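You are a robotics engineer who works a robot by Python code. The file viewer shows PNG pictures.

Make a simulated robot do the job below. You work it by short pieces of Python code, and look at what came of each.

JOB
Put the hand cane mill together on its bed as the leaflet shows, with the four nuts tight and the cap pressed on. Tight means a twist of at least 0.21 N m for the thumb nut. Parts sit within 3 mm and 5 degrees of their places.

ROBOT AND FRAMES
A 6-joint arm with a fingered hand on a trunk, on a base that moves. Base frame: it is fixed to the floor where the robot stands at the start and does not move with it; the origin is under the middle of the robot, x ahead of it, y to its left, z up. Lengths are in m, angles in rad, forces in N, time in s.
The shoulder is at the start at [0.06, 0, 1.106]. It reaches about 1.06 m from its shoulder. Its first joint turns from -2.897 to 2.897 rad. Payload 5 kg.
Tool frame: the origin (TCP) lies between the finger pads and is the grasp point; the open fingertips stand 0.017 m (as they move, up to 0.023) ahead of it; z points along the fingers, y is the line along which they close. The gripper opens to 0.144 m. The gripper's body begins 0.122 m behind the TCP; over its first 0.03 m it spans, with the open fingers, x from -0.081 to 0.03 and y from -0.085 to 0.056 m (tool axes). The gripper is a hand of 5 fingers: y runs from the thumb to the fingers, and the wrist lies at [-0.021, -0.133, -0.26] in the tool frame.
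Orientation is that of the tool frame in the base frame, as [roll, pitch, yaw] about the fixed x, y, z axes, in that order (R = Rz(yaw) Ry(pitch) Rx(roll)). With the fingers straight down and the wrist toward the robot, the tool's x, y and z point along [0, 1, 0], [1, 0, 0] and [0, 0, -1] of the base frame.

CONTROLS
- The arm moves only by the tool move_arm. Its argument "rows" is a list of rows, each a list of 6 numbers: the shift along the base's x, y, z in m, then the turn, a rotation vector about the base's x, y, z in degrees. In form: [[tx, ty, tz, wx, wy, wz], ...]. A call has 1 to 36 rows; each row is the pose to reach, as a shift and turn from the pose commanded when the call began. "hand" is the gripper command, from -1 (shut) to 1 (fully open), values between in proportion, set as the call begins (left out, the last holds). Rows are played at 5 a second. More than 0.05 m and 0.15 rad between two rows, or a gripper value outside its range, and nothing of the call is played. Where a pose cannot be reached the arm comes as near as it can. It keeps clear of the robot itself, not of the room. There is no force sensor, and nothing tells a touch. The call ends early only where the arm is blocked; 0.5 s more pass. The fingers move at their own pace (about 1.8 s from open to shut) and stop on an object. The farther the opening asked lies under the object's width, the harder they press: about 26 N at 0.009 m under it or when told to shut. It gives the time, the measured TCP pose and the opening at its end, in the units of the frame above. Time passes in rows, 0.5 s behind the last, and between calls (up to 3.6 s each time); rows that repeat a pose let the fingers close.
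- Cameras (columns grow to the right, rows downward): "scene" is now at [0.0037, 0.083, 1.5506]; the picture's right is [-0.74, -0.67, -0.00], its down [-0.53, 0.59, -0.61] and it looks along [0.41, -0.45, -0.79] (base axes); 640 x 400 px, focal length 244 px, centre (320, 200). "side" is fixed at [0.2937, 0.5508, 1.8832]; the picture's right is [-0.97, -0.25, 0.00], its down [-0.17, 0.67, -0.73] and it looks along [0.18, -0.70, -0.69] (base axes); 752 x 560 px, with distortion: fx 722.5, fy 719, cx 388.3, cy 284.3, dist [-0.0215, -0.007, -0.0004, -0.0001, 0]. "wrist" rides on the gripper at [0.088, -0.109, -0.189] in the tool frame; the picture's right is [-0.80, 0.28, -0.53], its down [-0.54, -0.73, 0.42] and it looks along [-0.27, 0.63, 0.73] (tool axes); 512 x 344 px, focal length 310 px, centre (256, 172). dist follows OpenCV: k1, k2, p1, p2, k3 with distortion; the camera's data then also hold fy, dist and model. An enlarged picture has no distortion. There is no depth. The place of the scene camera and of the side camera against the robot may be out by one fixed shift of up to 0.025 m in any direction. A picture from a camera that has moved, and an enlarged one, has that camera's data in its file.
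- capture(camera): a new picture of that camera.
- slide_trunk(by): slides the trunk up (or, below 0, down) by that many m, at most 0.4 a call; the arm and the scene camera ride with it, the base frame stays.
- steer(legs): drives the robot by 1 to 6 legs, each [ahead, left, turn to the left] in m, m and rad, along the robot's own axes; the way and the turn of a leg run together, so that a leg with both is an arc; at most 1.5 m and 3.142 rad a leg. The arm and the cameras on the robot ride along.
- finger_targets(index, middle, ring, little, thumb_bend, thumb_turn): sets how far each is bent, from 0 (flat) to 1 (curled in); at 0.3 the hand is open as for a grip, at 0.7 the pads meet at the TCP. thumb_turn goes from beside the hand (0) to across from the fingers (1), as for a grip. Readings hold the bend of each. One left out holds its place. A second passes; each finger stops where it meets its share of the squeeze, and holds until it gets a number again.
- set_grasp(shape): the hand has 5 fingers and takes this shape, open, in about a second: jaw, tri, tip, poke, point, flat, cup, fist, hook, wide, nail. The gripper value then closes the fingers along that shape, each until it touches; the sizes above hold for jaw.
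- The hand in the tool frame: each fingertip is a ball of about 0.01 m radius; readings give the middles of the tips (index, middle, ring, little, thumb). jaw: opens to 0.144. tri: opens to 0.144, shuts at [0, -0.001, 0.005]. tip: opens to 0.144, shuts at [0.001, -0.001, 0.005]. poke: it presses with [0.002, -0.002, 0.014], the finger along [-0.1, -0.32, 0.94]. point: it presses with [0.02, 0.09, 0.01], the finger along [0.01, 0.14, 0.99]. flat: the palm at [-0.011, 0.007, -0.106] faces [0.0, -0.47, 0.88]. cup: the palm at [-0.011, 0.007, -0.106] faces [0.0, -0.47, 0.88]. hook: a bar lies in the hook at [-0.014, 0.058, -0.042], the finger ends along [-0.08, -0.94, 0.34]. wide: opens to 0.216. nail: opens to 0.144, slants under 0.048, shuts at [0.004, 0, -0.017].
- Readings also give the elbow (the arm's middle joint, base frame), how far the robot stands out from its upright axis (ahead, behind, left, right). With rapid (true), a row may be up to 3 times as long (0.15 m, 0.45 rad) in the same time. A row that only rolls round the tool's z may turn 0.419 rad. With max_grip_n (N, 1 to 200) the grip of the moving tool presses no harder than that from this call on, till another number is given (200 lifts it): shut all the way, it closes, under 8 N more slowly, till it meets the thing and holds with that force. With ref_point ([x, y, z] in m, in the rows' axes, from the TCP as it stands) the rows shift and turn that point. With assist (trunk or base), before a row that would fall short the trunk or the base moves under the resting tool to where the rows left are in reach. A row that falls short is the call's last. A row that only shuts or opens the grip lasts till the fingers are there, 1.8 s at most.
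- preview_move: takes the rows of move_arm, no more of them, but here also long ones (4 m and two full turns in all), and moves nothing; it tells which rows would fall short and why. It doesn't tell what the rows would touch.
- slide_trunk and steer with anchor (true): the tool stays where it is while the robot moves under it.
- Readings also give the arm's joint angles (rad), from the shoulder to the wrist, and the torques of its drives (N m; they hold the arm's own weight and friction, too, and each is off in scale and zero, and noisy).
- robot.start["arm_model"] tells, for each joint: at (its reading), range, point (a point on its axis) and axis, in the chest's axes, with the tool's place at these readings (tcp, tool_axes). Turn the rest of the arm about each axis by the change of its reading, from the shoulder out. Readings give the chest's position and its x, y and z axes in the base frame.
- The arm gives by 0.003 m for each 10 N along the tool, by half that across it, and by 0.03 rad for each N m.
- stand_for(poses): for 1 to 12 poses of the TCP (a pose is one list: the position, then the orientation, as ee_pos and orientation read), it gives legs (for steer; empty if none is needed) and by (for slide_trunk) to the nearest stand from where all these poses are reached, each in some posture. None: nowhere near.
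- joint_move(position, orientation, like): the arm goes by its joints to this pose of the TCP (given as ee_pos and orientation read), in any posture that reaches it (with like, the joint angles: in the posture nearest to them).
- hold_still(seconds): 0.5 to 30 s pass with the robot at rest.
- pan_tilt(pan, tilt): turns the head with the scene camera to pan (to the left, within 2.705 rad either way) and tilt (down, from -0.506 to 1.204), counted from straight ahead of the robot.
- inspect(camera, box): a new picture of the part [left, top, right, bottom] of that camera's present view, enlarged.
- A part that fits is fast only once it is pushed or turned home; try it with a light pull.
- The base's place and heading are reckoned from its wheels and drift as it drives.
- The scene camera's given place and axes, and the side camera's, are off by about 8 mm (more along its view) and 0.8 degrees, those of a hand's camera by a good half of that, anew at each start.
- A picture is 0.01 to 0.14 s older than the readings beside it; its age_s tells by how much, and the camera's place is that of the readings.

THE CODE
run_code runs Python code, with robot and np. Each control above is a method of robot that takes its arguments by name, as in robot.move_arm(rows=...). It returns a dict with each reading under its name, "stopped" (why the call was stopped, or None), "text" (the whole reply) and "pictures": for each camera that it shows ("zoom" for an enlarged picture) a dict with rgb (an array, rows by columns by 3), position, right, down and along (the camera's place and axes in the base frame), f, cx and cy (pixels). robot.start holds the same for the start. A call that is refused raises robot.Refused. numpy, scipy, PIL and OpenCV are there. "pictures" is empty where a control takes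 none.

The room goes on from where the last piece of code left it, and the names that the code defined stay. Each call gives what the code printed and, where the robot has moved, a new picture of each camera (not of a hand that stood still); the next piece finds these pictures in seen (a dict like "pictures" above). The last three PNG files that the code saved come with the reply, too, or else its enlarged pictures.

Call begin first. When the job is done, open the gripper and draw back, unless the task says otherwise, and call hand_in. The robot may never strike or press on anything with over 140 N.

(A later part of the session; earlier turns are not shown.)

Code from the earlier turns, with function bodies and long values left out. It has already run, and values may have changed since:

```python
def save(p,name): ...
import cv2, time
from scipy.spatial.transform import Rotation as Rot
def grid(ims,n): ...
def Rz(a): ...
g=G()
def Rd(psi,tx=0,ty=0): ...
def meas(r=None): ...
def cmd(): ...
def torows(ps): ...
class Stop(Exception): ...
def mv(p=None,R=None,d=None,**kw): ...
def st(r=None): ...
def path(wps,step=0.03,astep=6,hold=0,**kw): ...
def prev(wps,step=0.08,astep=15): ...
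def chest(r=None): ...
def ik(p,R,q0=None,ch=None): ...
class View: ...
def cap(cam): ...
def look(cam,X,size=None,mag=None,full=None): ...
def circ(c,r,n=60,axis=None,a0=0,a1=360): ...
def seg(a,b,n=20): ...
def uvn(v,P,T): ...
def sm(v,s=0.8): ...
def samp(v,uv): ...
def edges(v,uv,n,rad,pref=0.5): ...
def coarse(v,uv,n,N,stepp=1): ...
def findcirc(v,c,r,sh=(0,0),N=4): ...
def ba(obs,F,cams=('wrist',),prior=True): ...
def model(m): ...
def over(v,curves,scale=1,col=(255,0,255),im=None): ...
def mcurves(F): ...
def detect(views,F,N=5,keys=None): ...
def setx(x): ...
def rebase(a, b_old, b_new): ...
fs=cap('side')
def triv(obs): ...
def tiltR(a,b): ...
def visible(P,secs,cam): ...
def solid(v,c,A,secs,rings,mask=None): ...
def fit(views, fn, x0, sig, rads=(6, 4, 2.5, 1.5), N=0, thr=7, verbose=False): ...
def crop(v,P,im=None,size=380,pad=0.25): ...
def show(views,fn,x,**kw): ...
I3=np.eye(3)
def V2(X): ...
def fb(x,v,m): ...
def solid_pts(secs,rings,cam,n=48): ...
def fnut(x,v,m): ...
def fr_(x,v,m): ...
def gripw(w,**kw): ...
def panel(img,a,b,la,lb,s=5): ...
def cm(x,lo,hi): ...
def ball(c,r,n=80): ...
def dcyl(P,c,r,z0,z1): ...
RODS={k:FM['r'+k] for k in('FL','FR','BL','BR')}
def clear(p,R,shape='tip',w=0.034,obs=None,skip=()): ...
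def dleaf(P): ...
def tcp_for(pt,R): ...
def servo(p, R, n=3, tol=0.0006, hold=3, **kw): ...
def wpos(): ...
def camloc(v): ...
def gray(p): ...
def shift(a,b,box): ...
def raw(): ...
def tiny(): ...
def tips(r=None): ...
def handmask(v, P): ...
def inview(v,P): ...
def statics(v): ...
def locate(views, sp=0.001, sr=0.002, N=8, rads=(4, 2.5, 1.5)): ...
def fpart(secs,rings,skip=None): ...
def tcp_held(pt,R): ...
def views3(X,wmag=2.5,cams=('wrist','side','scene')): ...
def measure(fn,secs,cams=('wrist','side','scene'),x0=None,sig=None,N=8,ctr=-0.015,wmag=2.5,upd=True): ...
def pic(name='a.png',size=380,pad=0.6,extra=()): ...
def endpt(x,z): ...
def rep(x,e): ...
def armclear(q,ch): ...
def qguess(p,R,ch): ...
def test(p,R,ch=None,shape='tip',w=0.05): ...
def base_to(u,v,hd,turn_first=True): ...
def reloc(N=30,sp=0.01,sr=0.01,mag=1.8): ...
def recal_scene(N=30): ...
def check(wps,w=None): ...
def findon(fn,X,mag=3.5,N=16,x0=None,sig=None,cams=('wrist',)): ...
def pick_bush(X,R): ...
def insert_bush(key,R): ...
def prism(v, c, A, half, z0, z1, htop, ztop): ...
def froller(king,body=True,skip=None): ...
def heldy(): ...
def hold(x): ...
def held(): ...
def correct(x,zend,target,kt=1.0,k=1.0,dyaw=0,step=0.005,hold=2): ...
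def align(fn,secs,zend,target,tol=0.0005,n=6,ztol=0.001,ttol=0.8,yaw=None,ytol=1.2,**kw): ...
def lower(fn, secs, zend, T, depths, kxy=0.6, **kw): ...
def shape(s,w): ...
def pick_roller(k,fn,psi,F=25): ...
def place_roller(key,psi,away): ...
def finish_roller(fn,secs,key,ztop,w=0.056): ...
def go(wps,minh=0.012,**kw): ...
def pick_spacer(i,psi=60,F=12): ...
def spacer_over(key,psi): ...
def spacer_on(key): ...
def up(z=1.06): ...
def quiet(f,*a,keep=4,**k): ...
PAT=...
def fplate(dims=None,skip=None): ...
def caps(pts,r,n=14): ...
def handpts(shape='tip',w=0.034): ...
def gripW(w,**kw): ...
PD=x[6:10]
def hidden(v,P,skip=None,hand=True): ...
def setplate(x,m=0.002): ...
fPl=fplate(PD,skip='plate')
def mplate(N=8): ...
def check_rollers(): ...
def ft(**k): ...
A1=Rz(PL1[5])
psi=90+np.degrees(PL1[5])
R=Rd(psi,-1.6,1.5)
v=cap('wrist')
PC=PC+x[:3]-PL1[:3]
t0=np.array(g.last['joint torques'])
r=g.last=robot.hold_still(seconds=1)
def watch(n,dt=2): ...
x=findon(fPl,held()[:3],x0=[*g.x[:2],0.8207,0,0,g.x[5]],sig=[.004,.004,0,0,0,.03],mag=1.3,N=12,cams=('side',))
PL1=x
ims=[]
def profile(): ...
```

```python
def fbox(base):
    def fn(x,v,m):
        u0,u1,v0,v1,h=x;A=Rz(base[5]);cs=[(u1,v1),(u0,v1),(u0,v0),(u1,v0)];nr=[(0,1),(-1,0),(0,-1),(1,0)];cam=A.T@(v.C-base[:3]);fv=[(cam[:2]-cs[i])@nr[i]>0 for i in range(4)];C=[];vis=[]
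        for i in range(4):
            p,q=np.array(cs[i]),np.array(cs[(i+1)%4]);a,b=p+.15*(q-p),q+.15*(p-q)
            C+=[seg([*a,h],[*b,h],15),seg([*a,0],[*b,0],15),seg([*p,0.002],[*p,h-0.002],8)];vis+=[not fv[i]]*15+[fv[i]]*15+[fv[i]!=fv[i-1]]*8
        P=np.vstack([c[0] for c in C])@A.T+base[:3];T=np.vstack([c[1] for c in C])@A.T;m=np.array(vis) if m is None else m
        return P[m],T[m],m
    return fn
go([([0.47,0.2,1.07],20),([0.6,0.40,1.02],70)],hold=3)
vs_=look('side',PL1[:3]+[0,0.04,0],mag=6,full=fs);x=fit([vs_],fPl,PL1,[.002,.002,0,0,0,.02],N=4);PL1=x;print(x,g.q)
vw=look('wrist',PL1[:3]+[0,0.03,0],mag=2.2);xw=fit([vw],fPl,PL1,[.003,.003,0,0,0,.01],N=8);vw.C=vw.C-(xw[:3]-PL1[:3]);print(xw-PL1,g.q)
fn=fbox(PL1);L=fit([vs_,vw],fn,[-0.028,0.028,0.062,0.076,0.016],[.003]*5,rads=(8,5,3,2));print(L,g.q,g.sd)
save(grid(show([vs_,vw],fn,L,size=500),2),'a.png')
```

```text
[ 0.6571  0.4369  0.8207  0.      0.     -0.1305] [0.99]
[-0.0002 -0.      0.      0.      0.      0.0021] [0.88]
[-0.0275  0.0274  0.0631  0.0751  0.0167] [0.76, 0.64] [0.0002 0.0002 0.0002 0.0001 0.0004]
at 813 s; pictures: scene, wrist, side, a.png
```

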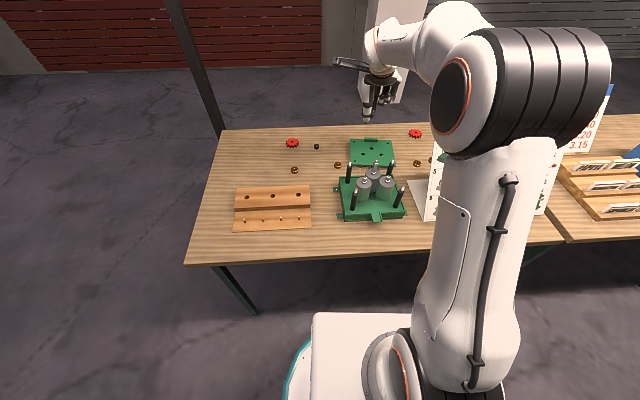

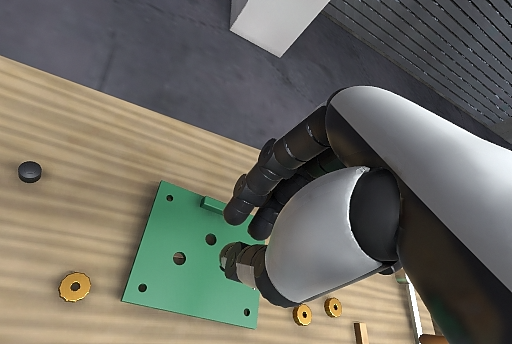

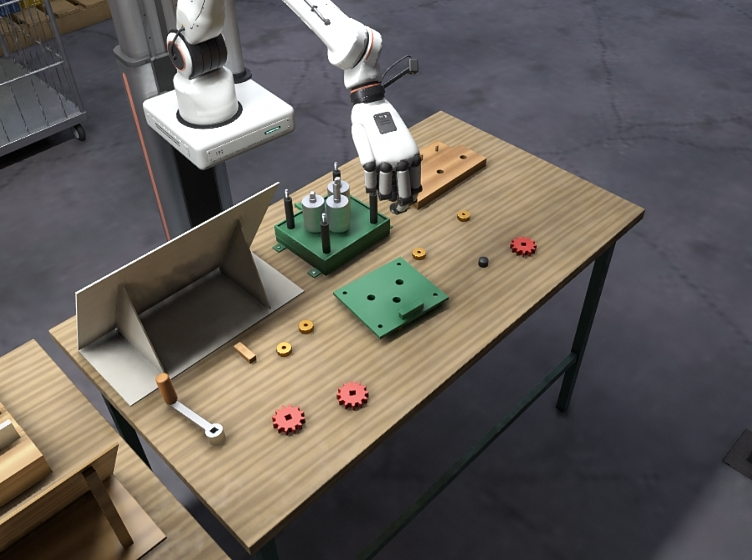

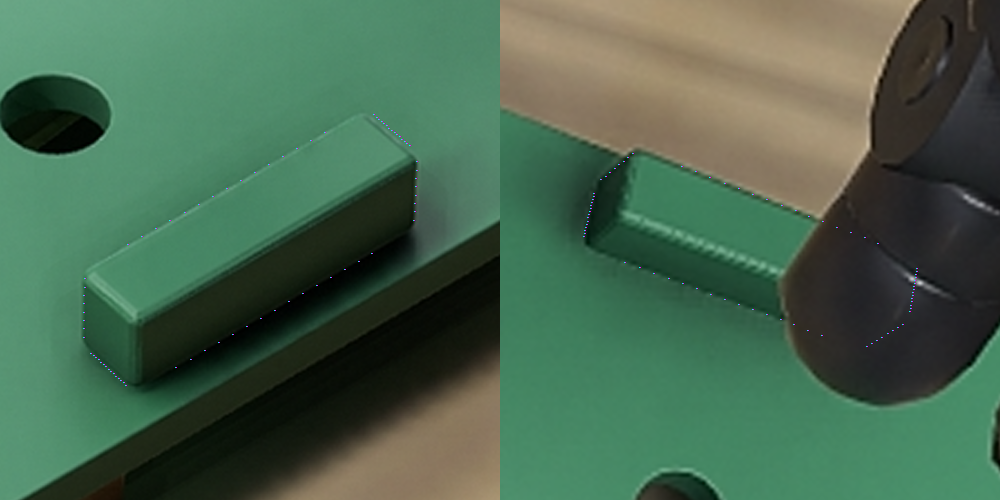

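```python
g.shape='tri'
go([([0.55,0.25,1.09],50)])
base_to(0.58,-0.27,85)
g.last=robot.pan_tilt(pan=0.05,tilt=0.95)
go([([0.56,0.16,1.10],Rd(35))],hold=3)
vs=reloc();vs2=reloc(N=5,sp=0.002,sr=0.003);v=recal_scene()
A1=Rz(PL1[5]);psi=90+np.degrees(PL1[5]);RL=Rd(psi,23,0)
GP=np.array([0,0.0725,0.004]) # pinch centre in the plate's frame
P_=tcp_for(PL1[:3]+A1@GP,RL);print(P_,test(P_,RL,shape='tri',w=0.03));P2=tcp_for(np.array([0.6,0.2,0.925])+GP,Rd(90,23,0));print(test(P2,Rd(90,23,0),shape='tri',w=0.03),clear(P2,Rd(90,23,0),'tri',0.018))
gripw(0.031)
go([([0.6,0.36,1.08],Rd(65,10,0)),(P_+[0,0,0.12],RL)]);servo(P_+[0,0,0.035],RL,n=1,step=0.015);st()
v=cap('wrist');x=fit([v],fPl,PL1,[.003,.003,0,0,0,.01],N=6);print(x-PL1,g.q);DX=x[:3]-PL1[:3];print(np.round((tips()-x[:3])@A1*1e3,1));tiny()
```

```text
steer None
base [ 0.5788 -0.2664  0.0008] 85.08712789602417
reloc (0.81, 1334, array([ 0.9,  0.5, -1.4,  6. , -1.7, -1.2]))
moved frame by [ 1.3  1.8 -1.1] -0.06639502176802366
reloc (0.8, 2681, array([-0.6, -1.3, -0.2,  5.4, -2.5, -0.5]))
moved frame by [-0.  -0.   0.2] -0.027747233920876923
scene (0.76, 1507, array([-0.5, -0.5, -0.3,  0.9,  0.9,  1. ]))
[0.6669 0.5113 0.8285] (array([ 0.06,  0.95,  0.  ,  1.03, -0.28,  1.07, -0.3 ]), np.float64(0.0), 'arm-leaf 0.129', 'hand 0.203 spBR')
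(array([-0.01,  0.17,  0.  ,  1.98, -0.2 ,  0.87, -0.33]), np.float64(0.0), 'arm-leaf 0.162', 'hand 0.005 shaftK') (np.float64(0.008137140485221697), 'rollerK')
t830 p [0.6688 0.5104 0.8634] psi 82.5 err mm [ 4.  -0.5 -2.8] deg [-0.29  0.04 -0.03] w 0.0295 q [ 0.06  0.91  0.    1.02 -0.31  1.14 -0.32] chest z 1.0749
[0.0012 0.0004 0.     0.     0.     0.0011] [0.98]
[[-11.2  94.   27.2]
 [ 14.7  94.   26.7]
 [ 35.6  96.4 117.8]
 [ 52.4  96.9 127.2]
 [  0.2  47.   49.5]]
at 830 s; pictures: scene, wrist, side, t.png
```

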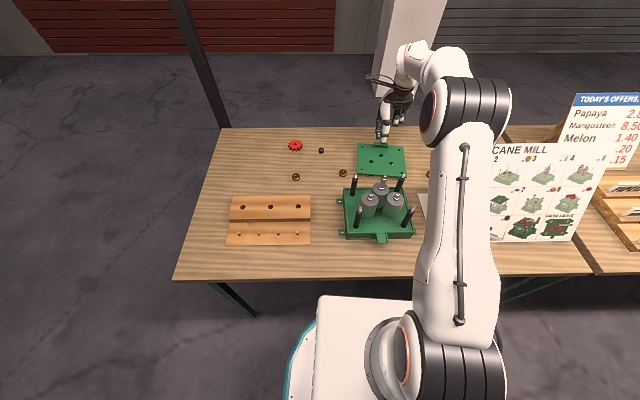

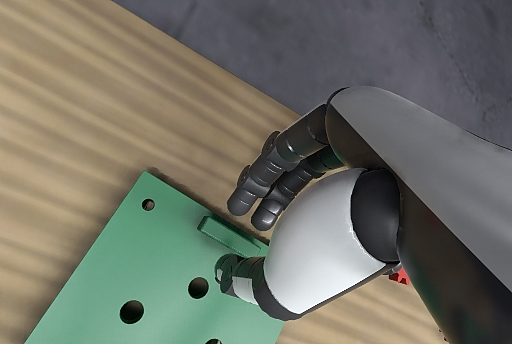

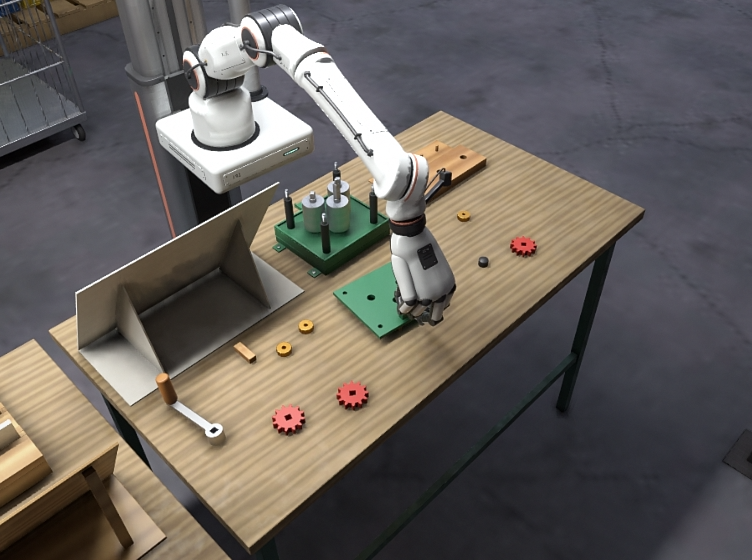

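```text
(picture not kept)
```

```python
RL=Rd(psi,21,0);P_=tcp_for(PL1[:3]+DX+A1@(GP+[-0.0005,0.0015,0.0003]),RL)
print(servo(P_,RL,step=0.006));print(np.round((tips()-PL1[:3]-DX)@A1*1e3,1)[[0,1,4]].ravel())
mv(hand=-1,max_grip_n=200,hold=8);st()
def watch(n,dt=2):
    for i in range(n):
        if i: g.last=robot.hold_still(seconds=dt)
        vv=[cap('wrist'),look('side',held()[:3],mag=5,full=fs)];x=fit(vv,fPl,held(),[.003,.003,.004,.05,.03,.03],N=10);hold(x);g.vv=vv;g.x=x;g.fn=fPl
        A=tiltR(x[3],x[4])@Rz(x[5]);print('t',g.last['time'],'z %.4f'%x[2],'deg',np.round(np.degrees(x[3:]),2),g.q,'tips',np.round(((tips()-x[:3])@A)[[0,1,4]].ravel()*1e3,1))
hold(PL1);watch(1)
for i in range(3): mv(d=[0,0,0.004],step=0.002,hold=2);watch(1)
watch(4,3);pic(pad=0.1,size=450)
```

```text
[-0.0006  0.001  -0.    ]
[-12.   96.1  -6.5  13.9  96.1  -7.   -0.5  48.4  14.2]
t837 p [0.6684 0.5122 0.8292] psi 82.4 err mm [ 2.4 -1.4  0. ] deg [ 0.02  0.17 -0.14] w 0.0168 q [ 0.06  0.92  0.    1.09 -0.26  1.   -0.28] chest z 1.0749
t 836.8 z 0.8215 deg [ 0.04 -0.05 -7.31] [0.45, 0.99] tips [-11.4  88.1  -3.4  13.6  88.5  -2.9   0.3  52.6  12.3]
t 837.9 z 0.8228 deg [ 0.54  0.11 -6.99] [0.3, 0.99] tips [-12.8  90.2  -6.5  13.1  89.2  -5.   -0.6  55.    9.3]
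t 839.0 z 0.8281 deg [ 0.89  0.33 -6.71] [0.6, 0.98] tips [-12.7  89.5  -5.5  13.1  88.4  -3.8   0.3  53.3  11.4]
t 840.3 z 0.8302 deg [ 0.77 -0.73 -7.56] [0.29, 0.99] tips [-12.3  89.9  -3.7  11.7  89.8  -2.5  -1.1  55.7  12.6]
t 840.3 z 0.8302 deg [ 0.77 -0.73 -7.56] [0.26, 0.99] tips [-12.3  89.9  -3.7  11.7  89.8  -2.5  -1.1  55.7  12.7]
t 843.3 z 0.8306 deg [ 0.74 -0.63 -7.58] [0.27, 0.99] tips [-12.5  89.9  -3.7  11.6  89.8  -2.5  -1.2  55.6  12.6]
t 846.3 z 0.8308 deg [ 0.47  0.03 -7.5 ] [0.25, 0.98] tips [-12.5  90.   -3.5  11.5  89.8  -2.   -1.5  55.6  12.7]
t 849.3 z 0.8308 deg [ 0.47  0.03 -7.49] [0.27, 0.98] tips [-12.5  90.   -3.5  11.5  89.8  -2.   -1.5  55.6  12.7]
at 849 s; pictures: scene, wrist, side, a.png
```

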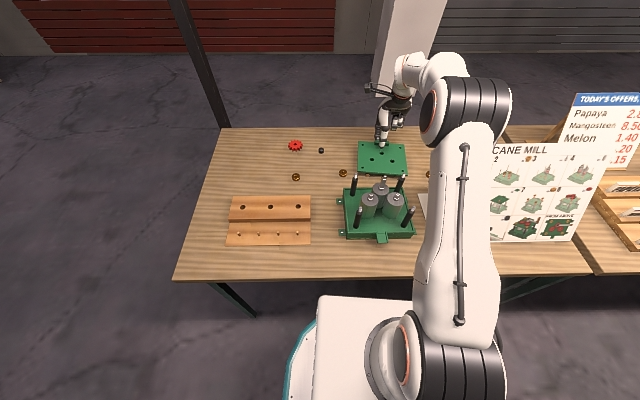

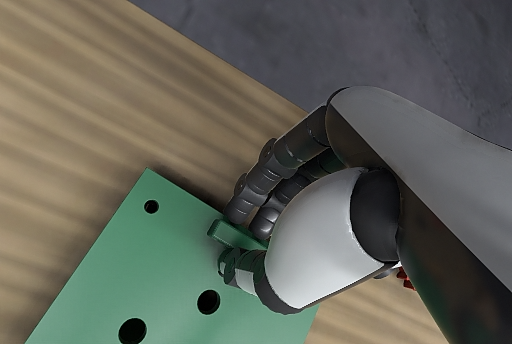

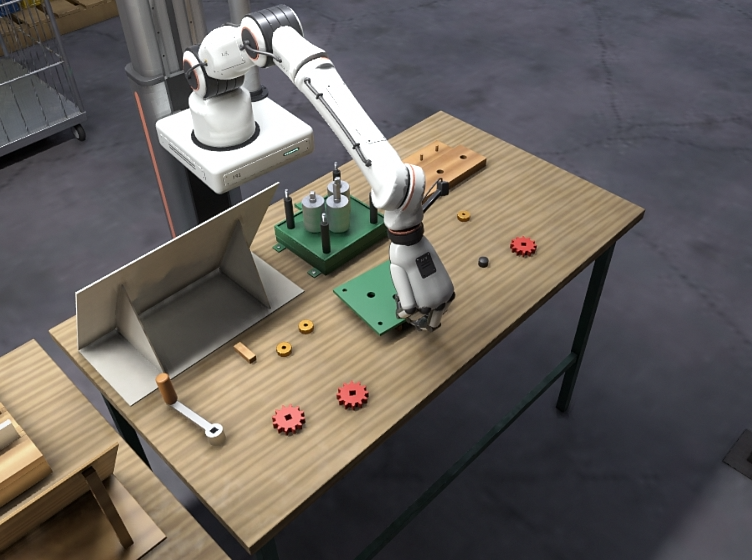

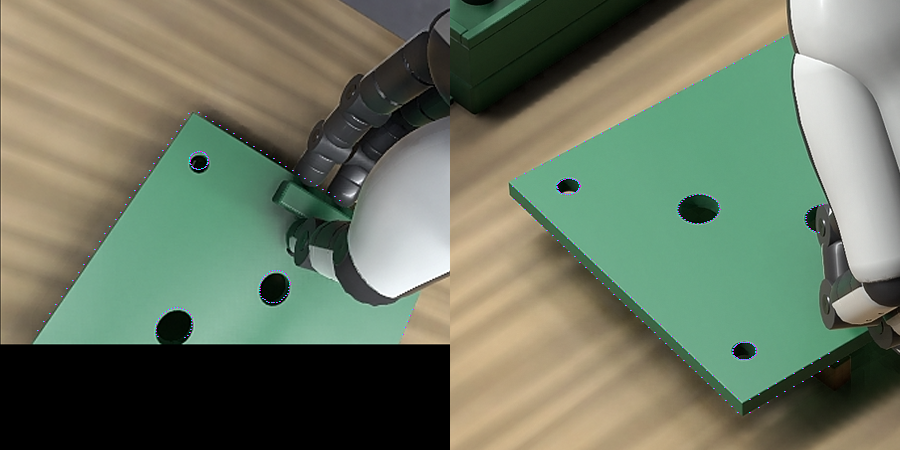

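```python
def inhand():
    v=cap('wrist');x=fit([v],fPl,held(),[.003,.003,.003,.04,.04,.03],N=8);p,R=meas();A=tiltR(x[3],x[4])@Rz(x[5])
    T_=((tips()-x[:3])@A)[[0,1,4]];print('t %.0f z %.3f'%(g.last['time'],x[2]),'deg',np.round(np.degrees(x[3:]),1),g.q,'tips',np.round(T_.ravel()*1e3,1),'w',g.last['width']);hold(x);return T_
T0_=inhand()
def ok_(): 
    T_=inhand();assert np.abs(T_[:,2]-T0_[:,2]).max()<0.002 and g.q[0]>0.6
p,R=cmd()
mv(d=[0,0,0.008],step=0.004);mv(d=[-0.015,-0.015,0],step=0.01);mv(d=[0.015,0.015,0],step=0.01);mv(R=Rz(-PL1[5])@R,astep=2,hold=2);ok_()
for i in range(2): mv(d=[0,0,0.006],step=0.006);mv(d=[0,0,-0.006],step=0.006)
ok_();tiny()
```

```text
t 849 z 0.829 deg [ 0.6 -0.1 -7.5] [0.98] tips [-14.   91.3  -2.4  10.   91.2  -0.9  -3.   57.   13.9] w 0.015
t 854 z 0.839 deg [0.6 0.3 0.1] [0.99] tips [-13.5  89.3  -4.6  11.1  89.3  -4.1  -2.7  54.9  11.8] w 0.0154
Traceback (most recent call last):
  File "code77", line 9, in <module>
    mv(d=[0,0,0.008],step=0.004);mv(d=[-0.015,-0.015,0],step=0.01);mv(d=[0.015,0.015,0],step=0.01);mv(R=Rz(-PL1[5])@R,astep=2,hold=2);ok_()
                                                                                                                                      ~~~^^
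  File "code77", line 7, in ok_
    T_=inhand();assert np.abs(T_[:,2]-T0_[:,2]).max()<0.002 and g.q[0]>0.6
                       ^^^^^^^^^^^^^^^^^^^^^^^^^^^^^^^^^^^^^^^^^^^^^^^^^^^
AssertionError
at 854 s; pictures: scene, wrist, side
```

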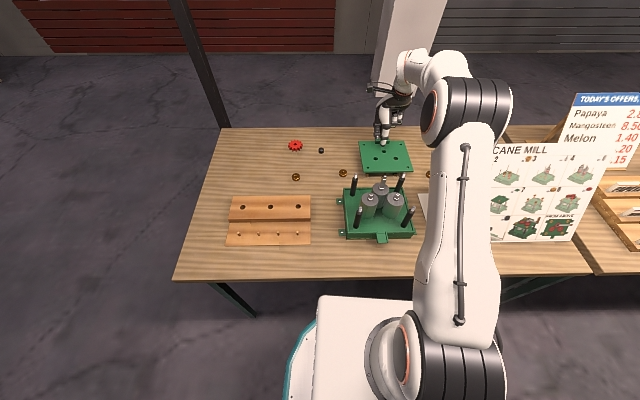

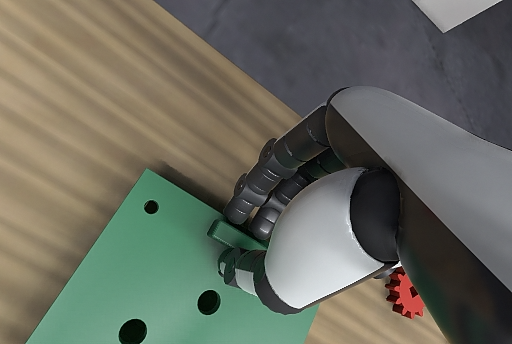

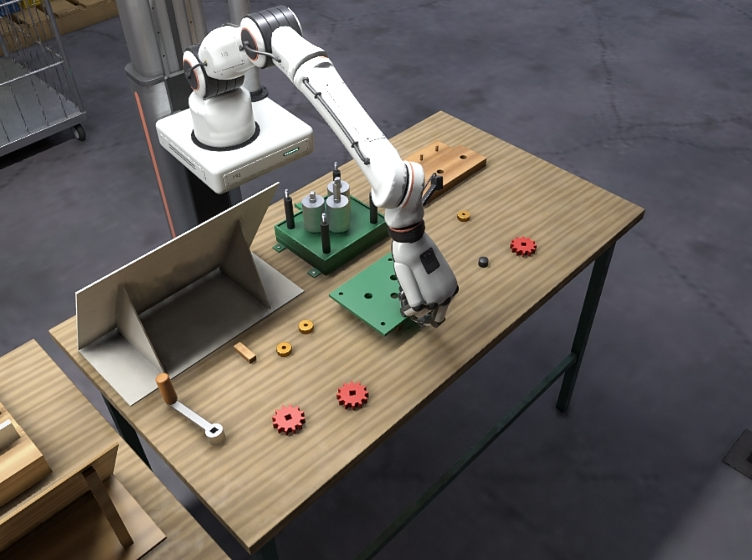

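```python
def wraw(): return robot.capture(camera='wrist')['pictures']['wrist']['rgb']
W0=wraw()
def slip():
    b=wraw();s=np.r_[shift(W0,b,(138,194,165,221)),shift(W0,b,(190,283,228,321))];print('t %.0f z %.3f slip px'%(g.last['time'],meas()[0][2]),np.round(s,2),'w',g.last['width']);assert np.abs(s).max()<2.5
R=cmd()[1]
for i in range(2): mv(d=[0,0,0.008],step=0.008);mv(d=[0,0,-0.008],step=0.008)
slip()
for z in (0.88,0.94,1.018):
    p=cmd()[0];mv([p[0],p[1]-0.015,z],step=0.008,hold=1);slip()
mv(tcp_held([0.62,0.30,1.008],R),step=0.01,hold=1);slip()
mv(tcp_held([0.6,0.2,1.005],R)+g.off,step=0.01,hold=3);slip();st()
x=mplate(12);pic(pad=0.15,size=500)
```

```text
t 856 z 0.848 slip px [-0.07  0.07  0.04  0.03] w 0.0154
t 857 z 0.879 slip px [ 0.    0.08 -0.    0.03] w 0.0154
t 859 z 0.938 slip px [0.33 0.73 0.3  0.34] w 0.0154
t 862 z 1.018 slip px [  -0.53    2.15 -168.44 -197.89] w 0.0155
Traceback (most recent call last):
  File "code78", line 10, in <module>
    p=cmd()[0];mv([p[0],p[1]-0.015,z],step=0.008,hold=1);slip()
                                                         ~~~~^^
  File "code78", line 5, in slip
    b=wraw();s=np.r_[shift(W0,b,(138,194,165,221)),shift(W0,b,(190,283,228,321))];print('t %.0f z %.3f slip px'%(g.last['time'],meas()[0][2]),np.round(s,2),'w',g.last['width']);assert np.abs(s).max()<2.5
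                                                                                                                                                                                        ^^^^^^^^^^^^^^^^^^^
AssertionError
at 862 s; pictures: scene, wrist, side
```

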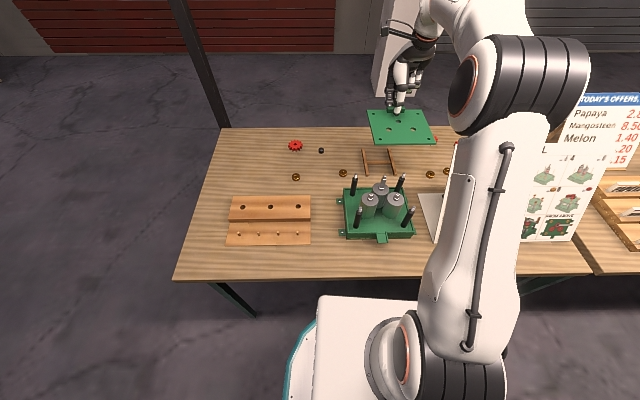

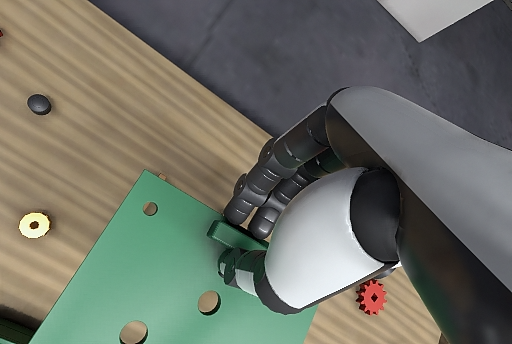

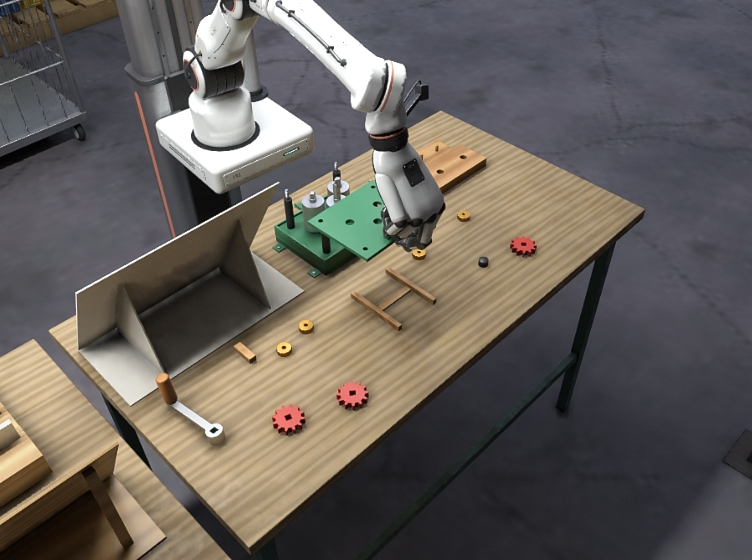

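```python
def wpix():
    v=cap('wrist');x=fit([v],fPl,held(),[.003,.003,.003,.04,.04,.03],N=8);A=tiltR(x[3],x[4])@Rz(x[5]);hold(x)
    return v.proj(np.array([[*PAT[k],0] for k in('BL','K','L')])@A.T+x[:3]).ravel()
WP0=wpix();print(WP0,g.q)
def slip():
    s=wpix()-WP0;print('t %.0f z %.3f slip px'%(g.last['time'],meas()[0][2]),np.round(s,1),g.q,'w',g.last['width']);assert np.abs(s).max()<3
mv(tcp_held([0.605,0.32,1.008],R),step=0.01,hold=1);slip()
mv(tcp_held([0.6,0.2,1.002],R)+g.off,step=0.01,hold=3);slip();st()
x=mplate(12);pic(pad=0.15,size=500)
```

```text
[150.8261 209.0819 209.6786 302.9595 134.2469 334.4119] [0.93]
t 864 z 1.018 slip px [ 0.8 -1.9 -1.  -0.9 -1.4 -2.4] [0.95] w 0.0161
t 868 z 1.014 slip px [-1.  -2.  -1.5 -1.1 -2.1 -1.7] [0.94] w 0.0151
t868 p [0.5985 0.2742 1.0142] psi 89.7 err mm [ 0.5 -1.3 -0.3] deg [-0.35  0.06 -0.29] w 0.0151 q [-0.01  0.06  0.    1.9  -0.26  1.06 -0.37] chest z 1.0742
locate: nothing seen
plate off [-1.58 -1.07 80.17] deg [-0.06  0.68  0.39] ['si', 'sc'] [0.98, 0.96] [None, (0.82, 580)] w 0.0151
at 868 s; pictures: scene, wrist, side, a.png
```

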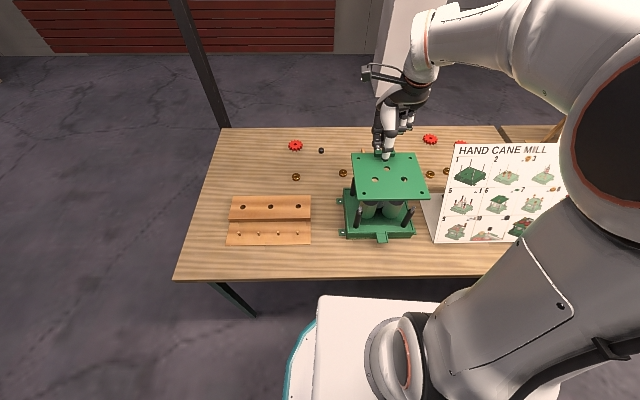

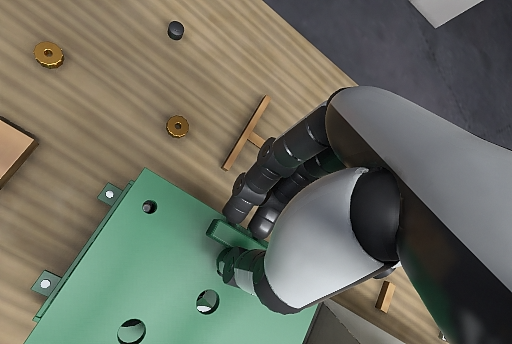

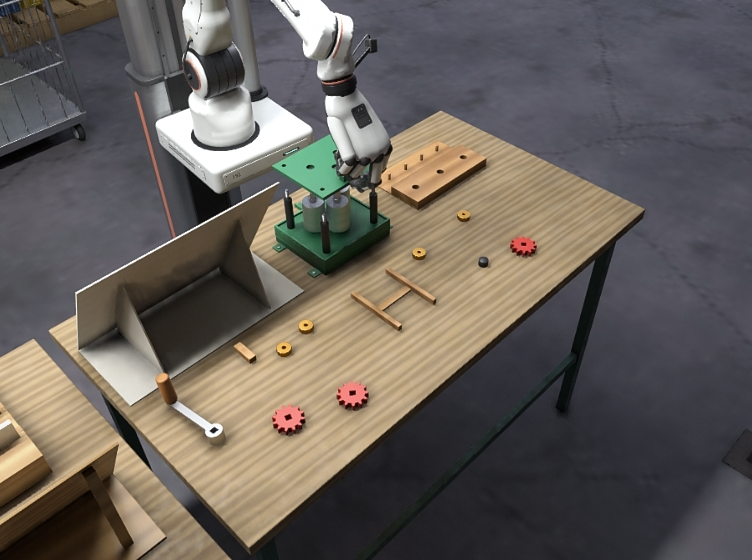

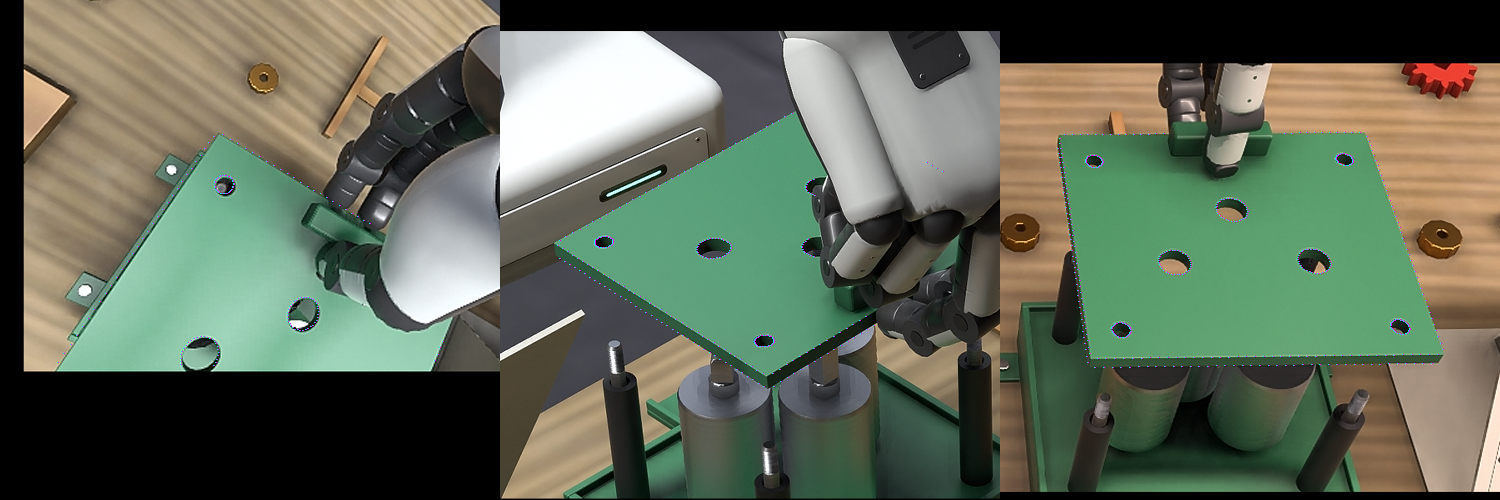

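```python
def pcorr(x,h,k=0.8,kr=0.8,step=0.004):
    w=-kr*x[3:6]*(np.abs(x[3:6])>np.radians(0.2));Q=Rot.from_rotvec(w).as_matrix();cp,cR=cmd();mp=meas()[0];e=x[:3]
    t=np.array([0.6,0.2,0.925+h])-e;t[:2]*=k
    mv(cp+(Q@(mp-e)+e-mp)+t,Q@cR,step=step,astep=1,hold=2)
def pgood(x,tol=0.0006): return max(np.linalg.norm(x[:2]-[0.6,0.2]+x[5]*np.array([-py,px])) for px,py in PAT.values())<tol and np.abs(x[3:5]).max()<np.radians(0.6)
for h in (0.064,0.063,0.05,0.04,0.032,0.0285):
    pcorr(x,h);x=mplate()
    if x[2]-0.925>h+0.003: print('lags');break
for i in range(5):
    if pgood(x,0.0008): break
    pcorr(x,0.028);x=mplate()
slip();pic(pad=0.15,size=500)
```

```text
locate: nothing seen
plate off [ 0.69 -0.58 63.63] deg [-0.14  0.35  0.26] ['si', 'sc'] [0.98, 0.96] [None, (0.87, 571)] w 0.0151
locate: nothing seen
plate off [-0.93  0.43 62.97] deg [ 0.01 -0.1  -0.42] ['si', 'sc'] [0.98, 0.95] [None, (0.81, 563)] w 0.0151
plate off [ 1.43  0.22 50.02] deg [ 0.08 -0.24  0.18] ['si', 'wr', 'sc'] [0.96, 0.18, 0.95] [(0.58, 50), (0.79, 475)] w 0.0151
plate off [-0.07  0.03 39.78] deg [-0.03 -0.15  0.11] ['si', 'wr', 'sc'] [0.94, 0.27, 0.94] [(0.72, 105), (0.82, 489)] w 0.0151
plate off [ 0.08  0.34 32.27] deg [ 0.04 -0.19  0.07] ['si', 'wr', 'sc'] [0.94, 0.29, 0.93] [(0.69, 105), (0.82, 390)] w 0.0151
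plate off [-0.23  0.36 28.92] deg [ 0.02 -0.17  0.12] ['si', 'wr', 'sc'] [0.94, 0.15, 0.94] [(0.57, 105), (0.8, 369)] w 0.0151
t 874 z 0.963 slip px [-1.  -2.5 -1.9 -1.2 -2.7 -2. ] [0.91] w 0.0151
at 874 s; pictures: scene, wrist, side, a.png
```

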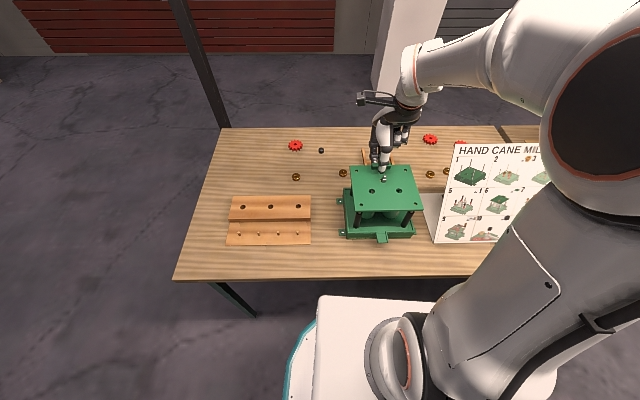

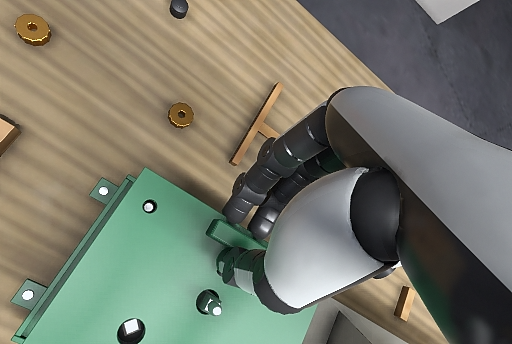

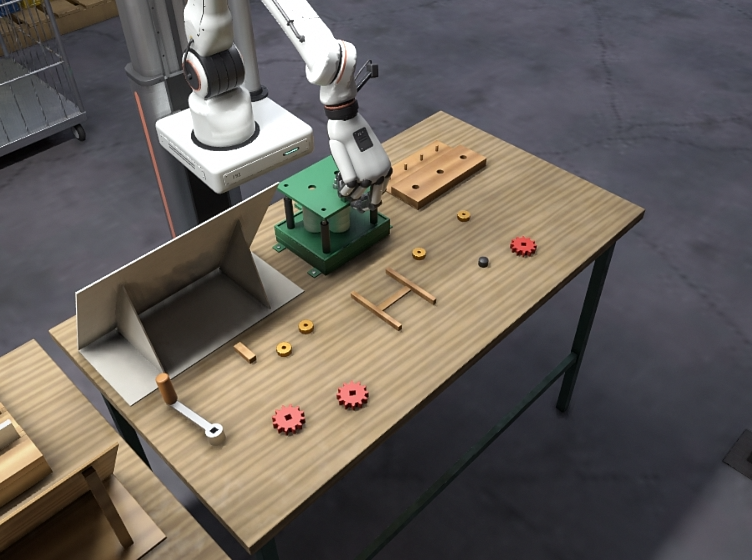

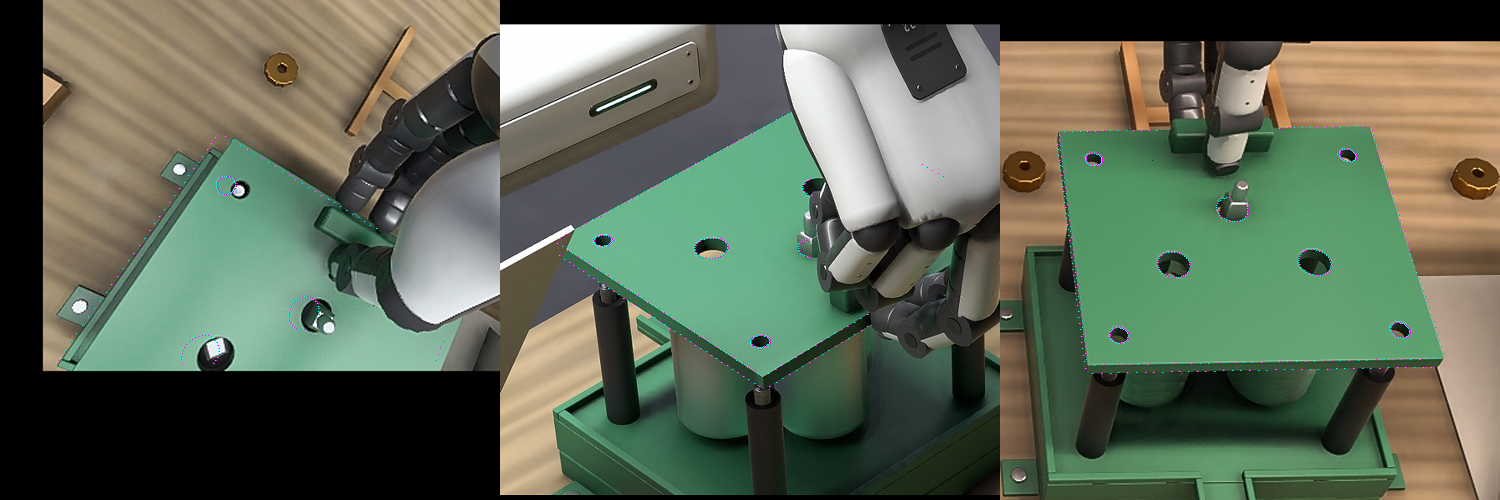

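```python
def mplate(N=8):
    x0=held();setplate(x0);vv=[look('side',x0[:3]-[0,0,0.02],mag=5,full=fs),look('scene',x0[:3]-[0,0,0.04],mag=4.2)];use=[vv[0]]
    e=locate([vv[1]],N=5)
    if e is not None and g.lq[0]>0.45: use.append(vv[1])
    x=fit(use,fPl,x0,[.002]*3+[.02]*3,N=N);g.vv=vv;g.use=use;g.fn=fPl;g.x=x;hold(x);setplate(x)
    print('plate off',np.round((x[:3]-[0.6,0.2,0.925])*1e3,2),'deg',np.round(np.degrees(x[3:]),2),[v.cam[:2] for v in use],g.q,'w',g.last['width']);return x
x=mplate()
for h in (0.023,0.019,0.015,0.011,0.007,0.004,0.001):
    pcorr(x,h,k=0.5,kr=0.4,step=0.002);x=mplate()
    if x[2]-0.925>h+0.0018 or np.abs(x[3:5]).max()>np.radians(1.2): print('lags');break
st();pic(pad=0.15,size=500)
```

```text
plate off [-0.29  0.28 28.83] deg [ 0.01 -0.2   0.13] ['si', 'sc'] [0.95, 0.94] w 0.0151
plate off [-0.57  0.18 22.16] deg [-0.02 -0.32  0.09] ['si', 'sc'] [0.94, 0.92] w 0.0152
plate off [-0.05 -0.07 19.63] deg [-0.39  0.12  0.28] ['si', 'sc'] [0.94, 0.91] w 0.0152
plate off [-0.14 -1.07 15.27] deg [-0.37  0.37 -0.  ] ['si', 'sc'] [0.93, 0.88] w 0.0152
plate off [ 0.3   0.24 11.06] deg [0.22 0.26 0.08] ['si', 'sc'] [0.89, 0.77] w 0.0152
plate off [ 0.01 -0.08  7.29] deg [-0.31 -0.23  0.18] ['si', 'sc'] [0.86, 0.79] w 0.0151
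plate off [ 0.19 -0.29  4.35] deg [-0.3  -0.15  0.06] ['si', 'sc'] [0.89, 0.75] w 0.0151
plate off [-0.41  0.45  0.67] deg [0.11 0.14 0.04] ['si', 'sc'] [0.83, 0.78] w 0.0151
t882 p [0.5999 0.2749 0.9358] psi 89.6 err mm [ 1.1 -1.4  0.6] deg [0.05 0.31 0.02] w 0.0151 q [-0.01  0.14  0.    2.02 -0.19  0.82 -0.3 ] chest z 1.0742
at 882 s; pictures: scene, wrist, side, a.png
```

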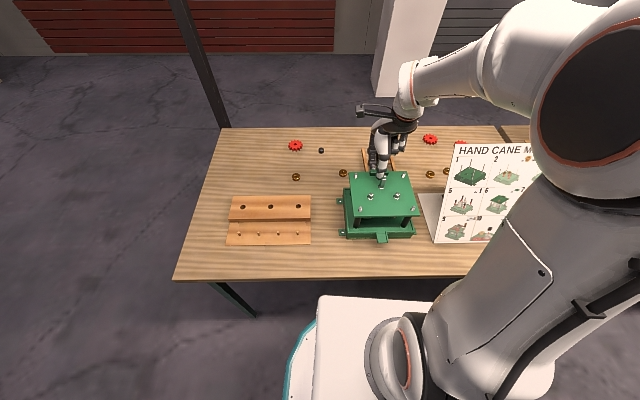

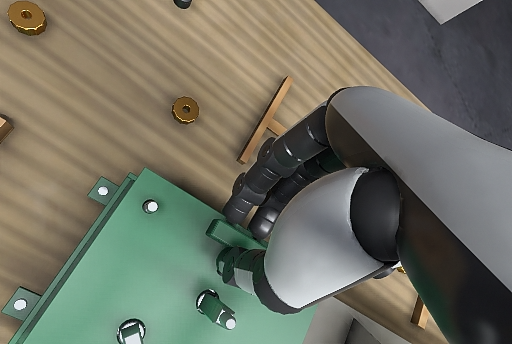

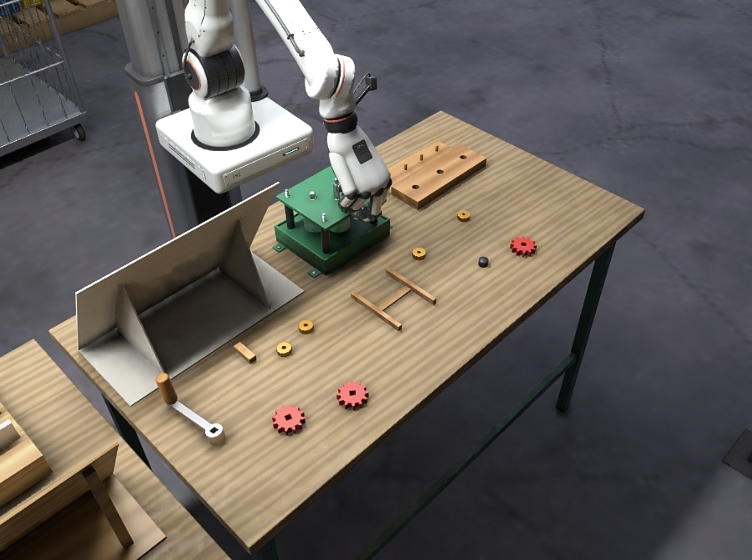

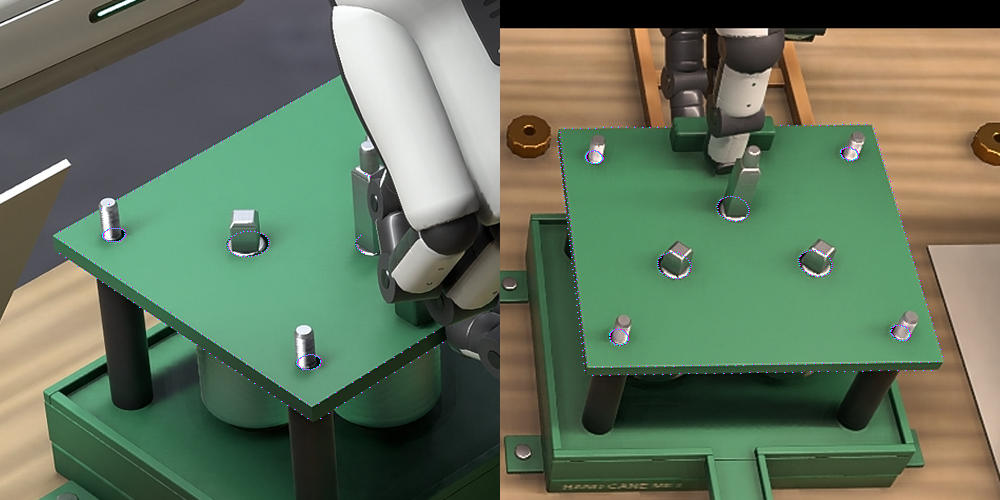

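```python
mv(d=[0,0,-0.0008],hold=2);gripw(0.025,hold=6);mv(d=[0,0.001,0.02],step=0.004);mv(d=[0,0.006,0.07],step=0.012)
go([([0.53,0.2,1.09],Rd(40))],hold=3)
PLX=np.array([0.6,0.2,0.9252,0,0,0]);setplate(PLX)
vv=[look('side',[0.6,0.2,0.92],mag=5,full=fs),look('scene',[0.6,0.2,0.9],mag=4.2),look('wrist',[0.6,0.2,0.92],mag=1.5)]
for v in vv[1:]: locate([v],N=6);print(g.lq)
x=fit(vv[:2],fPl,PLX,[.002]*3+[.02]*3,N=4);print(np.round((x[:3]-[0.6,0.2,0.925])*1e3,2),np.degrees(x[3:]),g.q);PLX=x;setplate(PLX);ZP=PLX[2]
save(grid([over(v,[fPl(x,v,None)[:2],statics(v)],col=(0,255,255)) for v in vv],3),'a.png')
```

```text
(0.79, 565, array([-0.1, -0.3, -1. ,  1.7,  0.5, -1.7]))
(0.67, 400, array([ 0. ,  0.5, -1.7,  0. ,  7.4, -4.7]))
[-0.49  0.43  0.5 ] [0.0175 0.0479 0.1138] [0.8, 0.8]
at 891 s; pictures: scene, wrist, side
```

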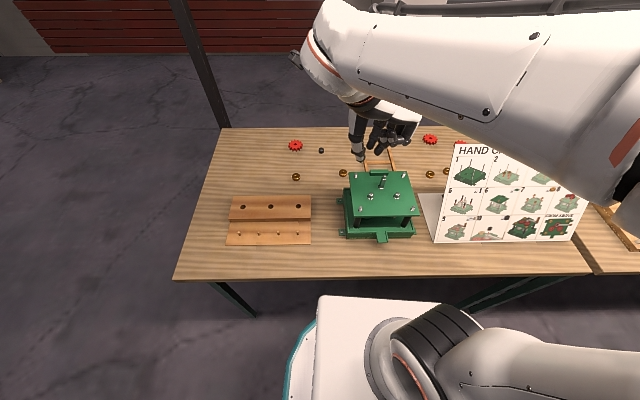

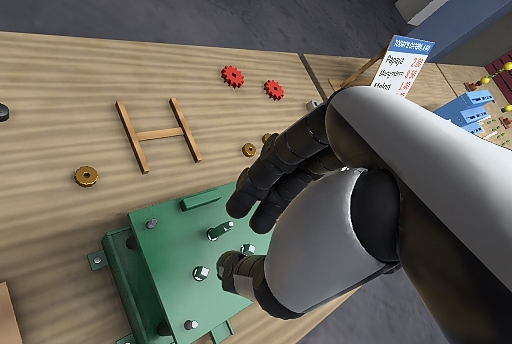

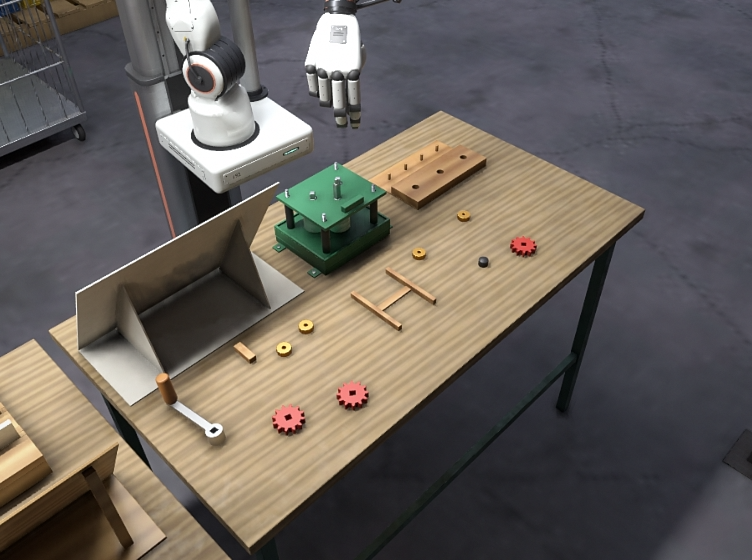

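```python
g.marks['plate_top']=(lambda C:(np.vstack([c[0] for c in C])@Rz(PLX[5]).T+PLX[:3],np.vstack([c[1] for c in C])))([seg([-0.088,PD[2],0],[-0.035,PD[2],0],20),seg([0.035,PD[2],0],[0.088,PD[2],0],20),seg([-0.088,-PD[1],0],[0.088,-PD[1],0],60),seg([PD[0],-0.076,0],[PD[0],0.08,0],55),seg([-PD[0],-0.076,0],[-PD[0],0.08,0],55)])
g.boxes=[('plate',PLX[:3],Rz(PLX[5]),[-PD[0]+0.001,-PD[1]+0.001,-0.008],[PD[0]-0.001,PD[2]-0.001,-0.0005]),('lug',PLX[:3],Rz(PLX[5]),[-0.029,0.062,0.0002],[0.029,0.076,0.018])]
for k in 'KLR': g.solids.pop('roller'+k)
g.solids['pin']=(np.array([0.6,0.222,0.917]),I3,[(0.0085,0.045,0.0075)],[]);g.block=[]
pinblock=g.solids.pop('pin')
for k,c in RODS.items(): g.solids['rod'+k]=(c,I3,[(-0.016,-0.003,0.004)],[(0,0.003)])
OBS={'rod'+k:(c,0.004,0.8,c[2]) for k,c in RODS.items()}
OBS.update(shaftK=([0.6,0.222],0.008,0.8,0.976),shaftL=([0.5625,0.1845],0.008,0.8,0.94),shaftR=([0.6375,0.1845],0.008,0.8,0.94))
for i,u in enumerate(np.linspace(0.578,0.622,5)): OBS['lug%d'%i]=([u,0.269],0.007,0.8,0.9435)
go([([0.46,0.17,1.07],0),([0.46,0.2,1.07],-38)],hold=2)
def profile(x0=0.002,y=0.09,z0=-0.09):
    v=look('side',meas()[0]+[0,0,0.03],mag=6,full=fs);p,R=meas();s=0.00033
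    ys=np.arange(-y,y,s);zs=np.arange(z0,0.03,s);Y,Z=np.meshgrid(ys,zs);P=np.c_[0*Y.ravel()+x0,Y.ravel(),Z.ravel()]@R.T+p
    uv=(v.proj(P)-0.5).astype(np.float32);im=cv2.remap(v.rgb,uv[:,0].reshape(Y.shape),uv[:,1].reshape(Y.shape),cv2.INTER_LINEAR)
    im=np.uint8(255*(im/255.)**0.55)
    for t in np.array(g.last['fingertips'])[[0,4]]: cv2.circle(im,(int((t[1]+y)/s),int((t[2]-z0)/s)),int(0.01/s),(255,0,0),1)
    for z in (0,0.01,0.02): cv2.line(im,(0,int((z-z0)/s)),(im.shape[1],int((z-z0)/s)),(0,0,255),1)
    return im
ims=[]
for sh in('nail','tip'):
    g.last=robot.set_grasp(shape=sh);g.shape='tip'
    for w in (0.04,0.024): gripw(w,hold=8);ims.append(profile());print(sh,g.last['width'],np.array(g.last['fingertips'])[[0,4]].ravel())
save(grid(ims,2),'a.png')
```

```text
nail 0.04 [ 0.0021  0.0309 -0.0158  0.0036 -0.0307 -0.0185]
nail 0.0247 [ 0.0036  0.022  -0.0161  0.0032 -0.0229 -0.0177]
tip 0.041 [ 0.0004  0.0291  0.0048  0.0002 -0.0309  0.0042]
tip 0.0251 [ 0.0004  0.022   0.0059  0.     -0.0237  0.0042]
at 910 s; pictures: scene, wrist, side, a.png
```

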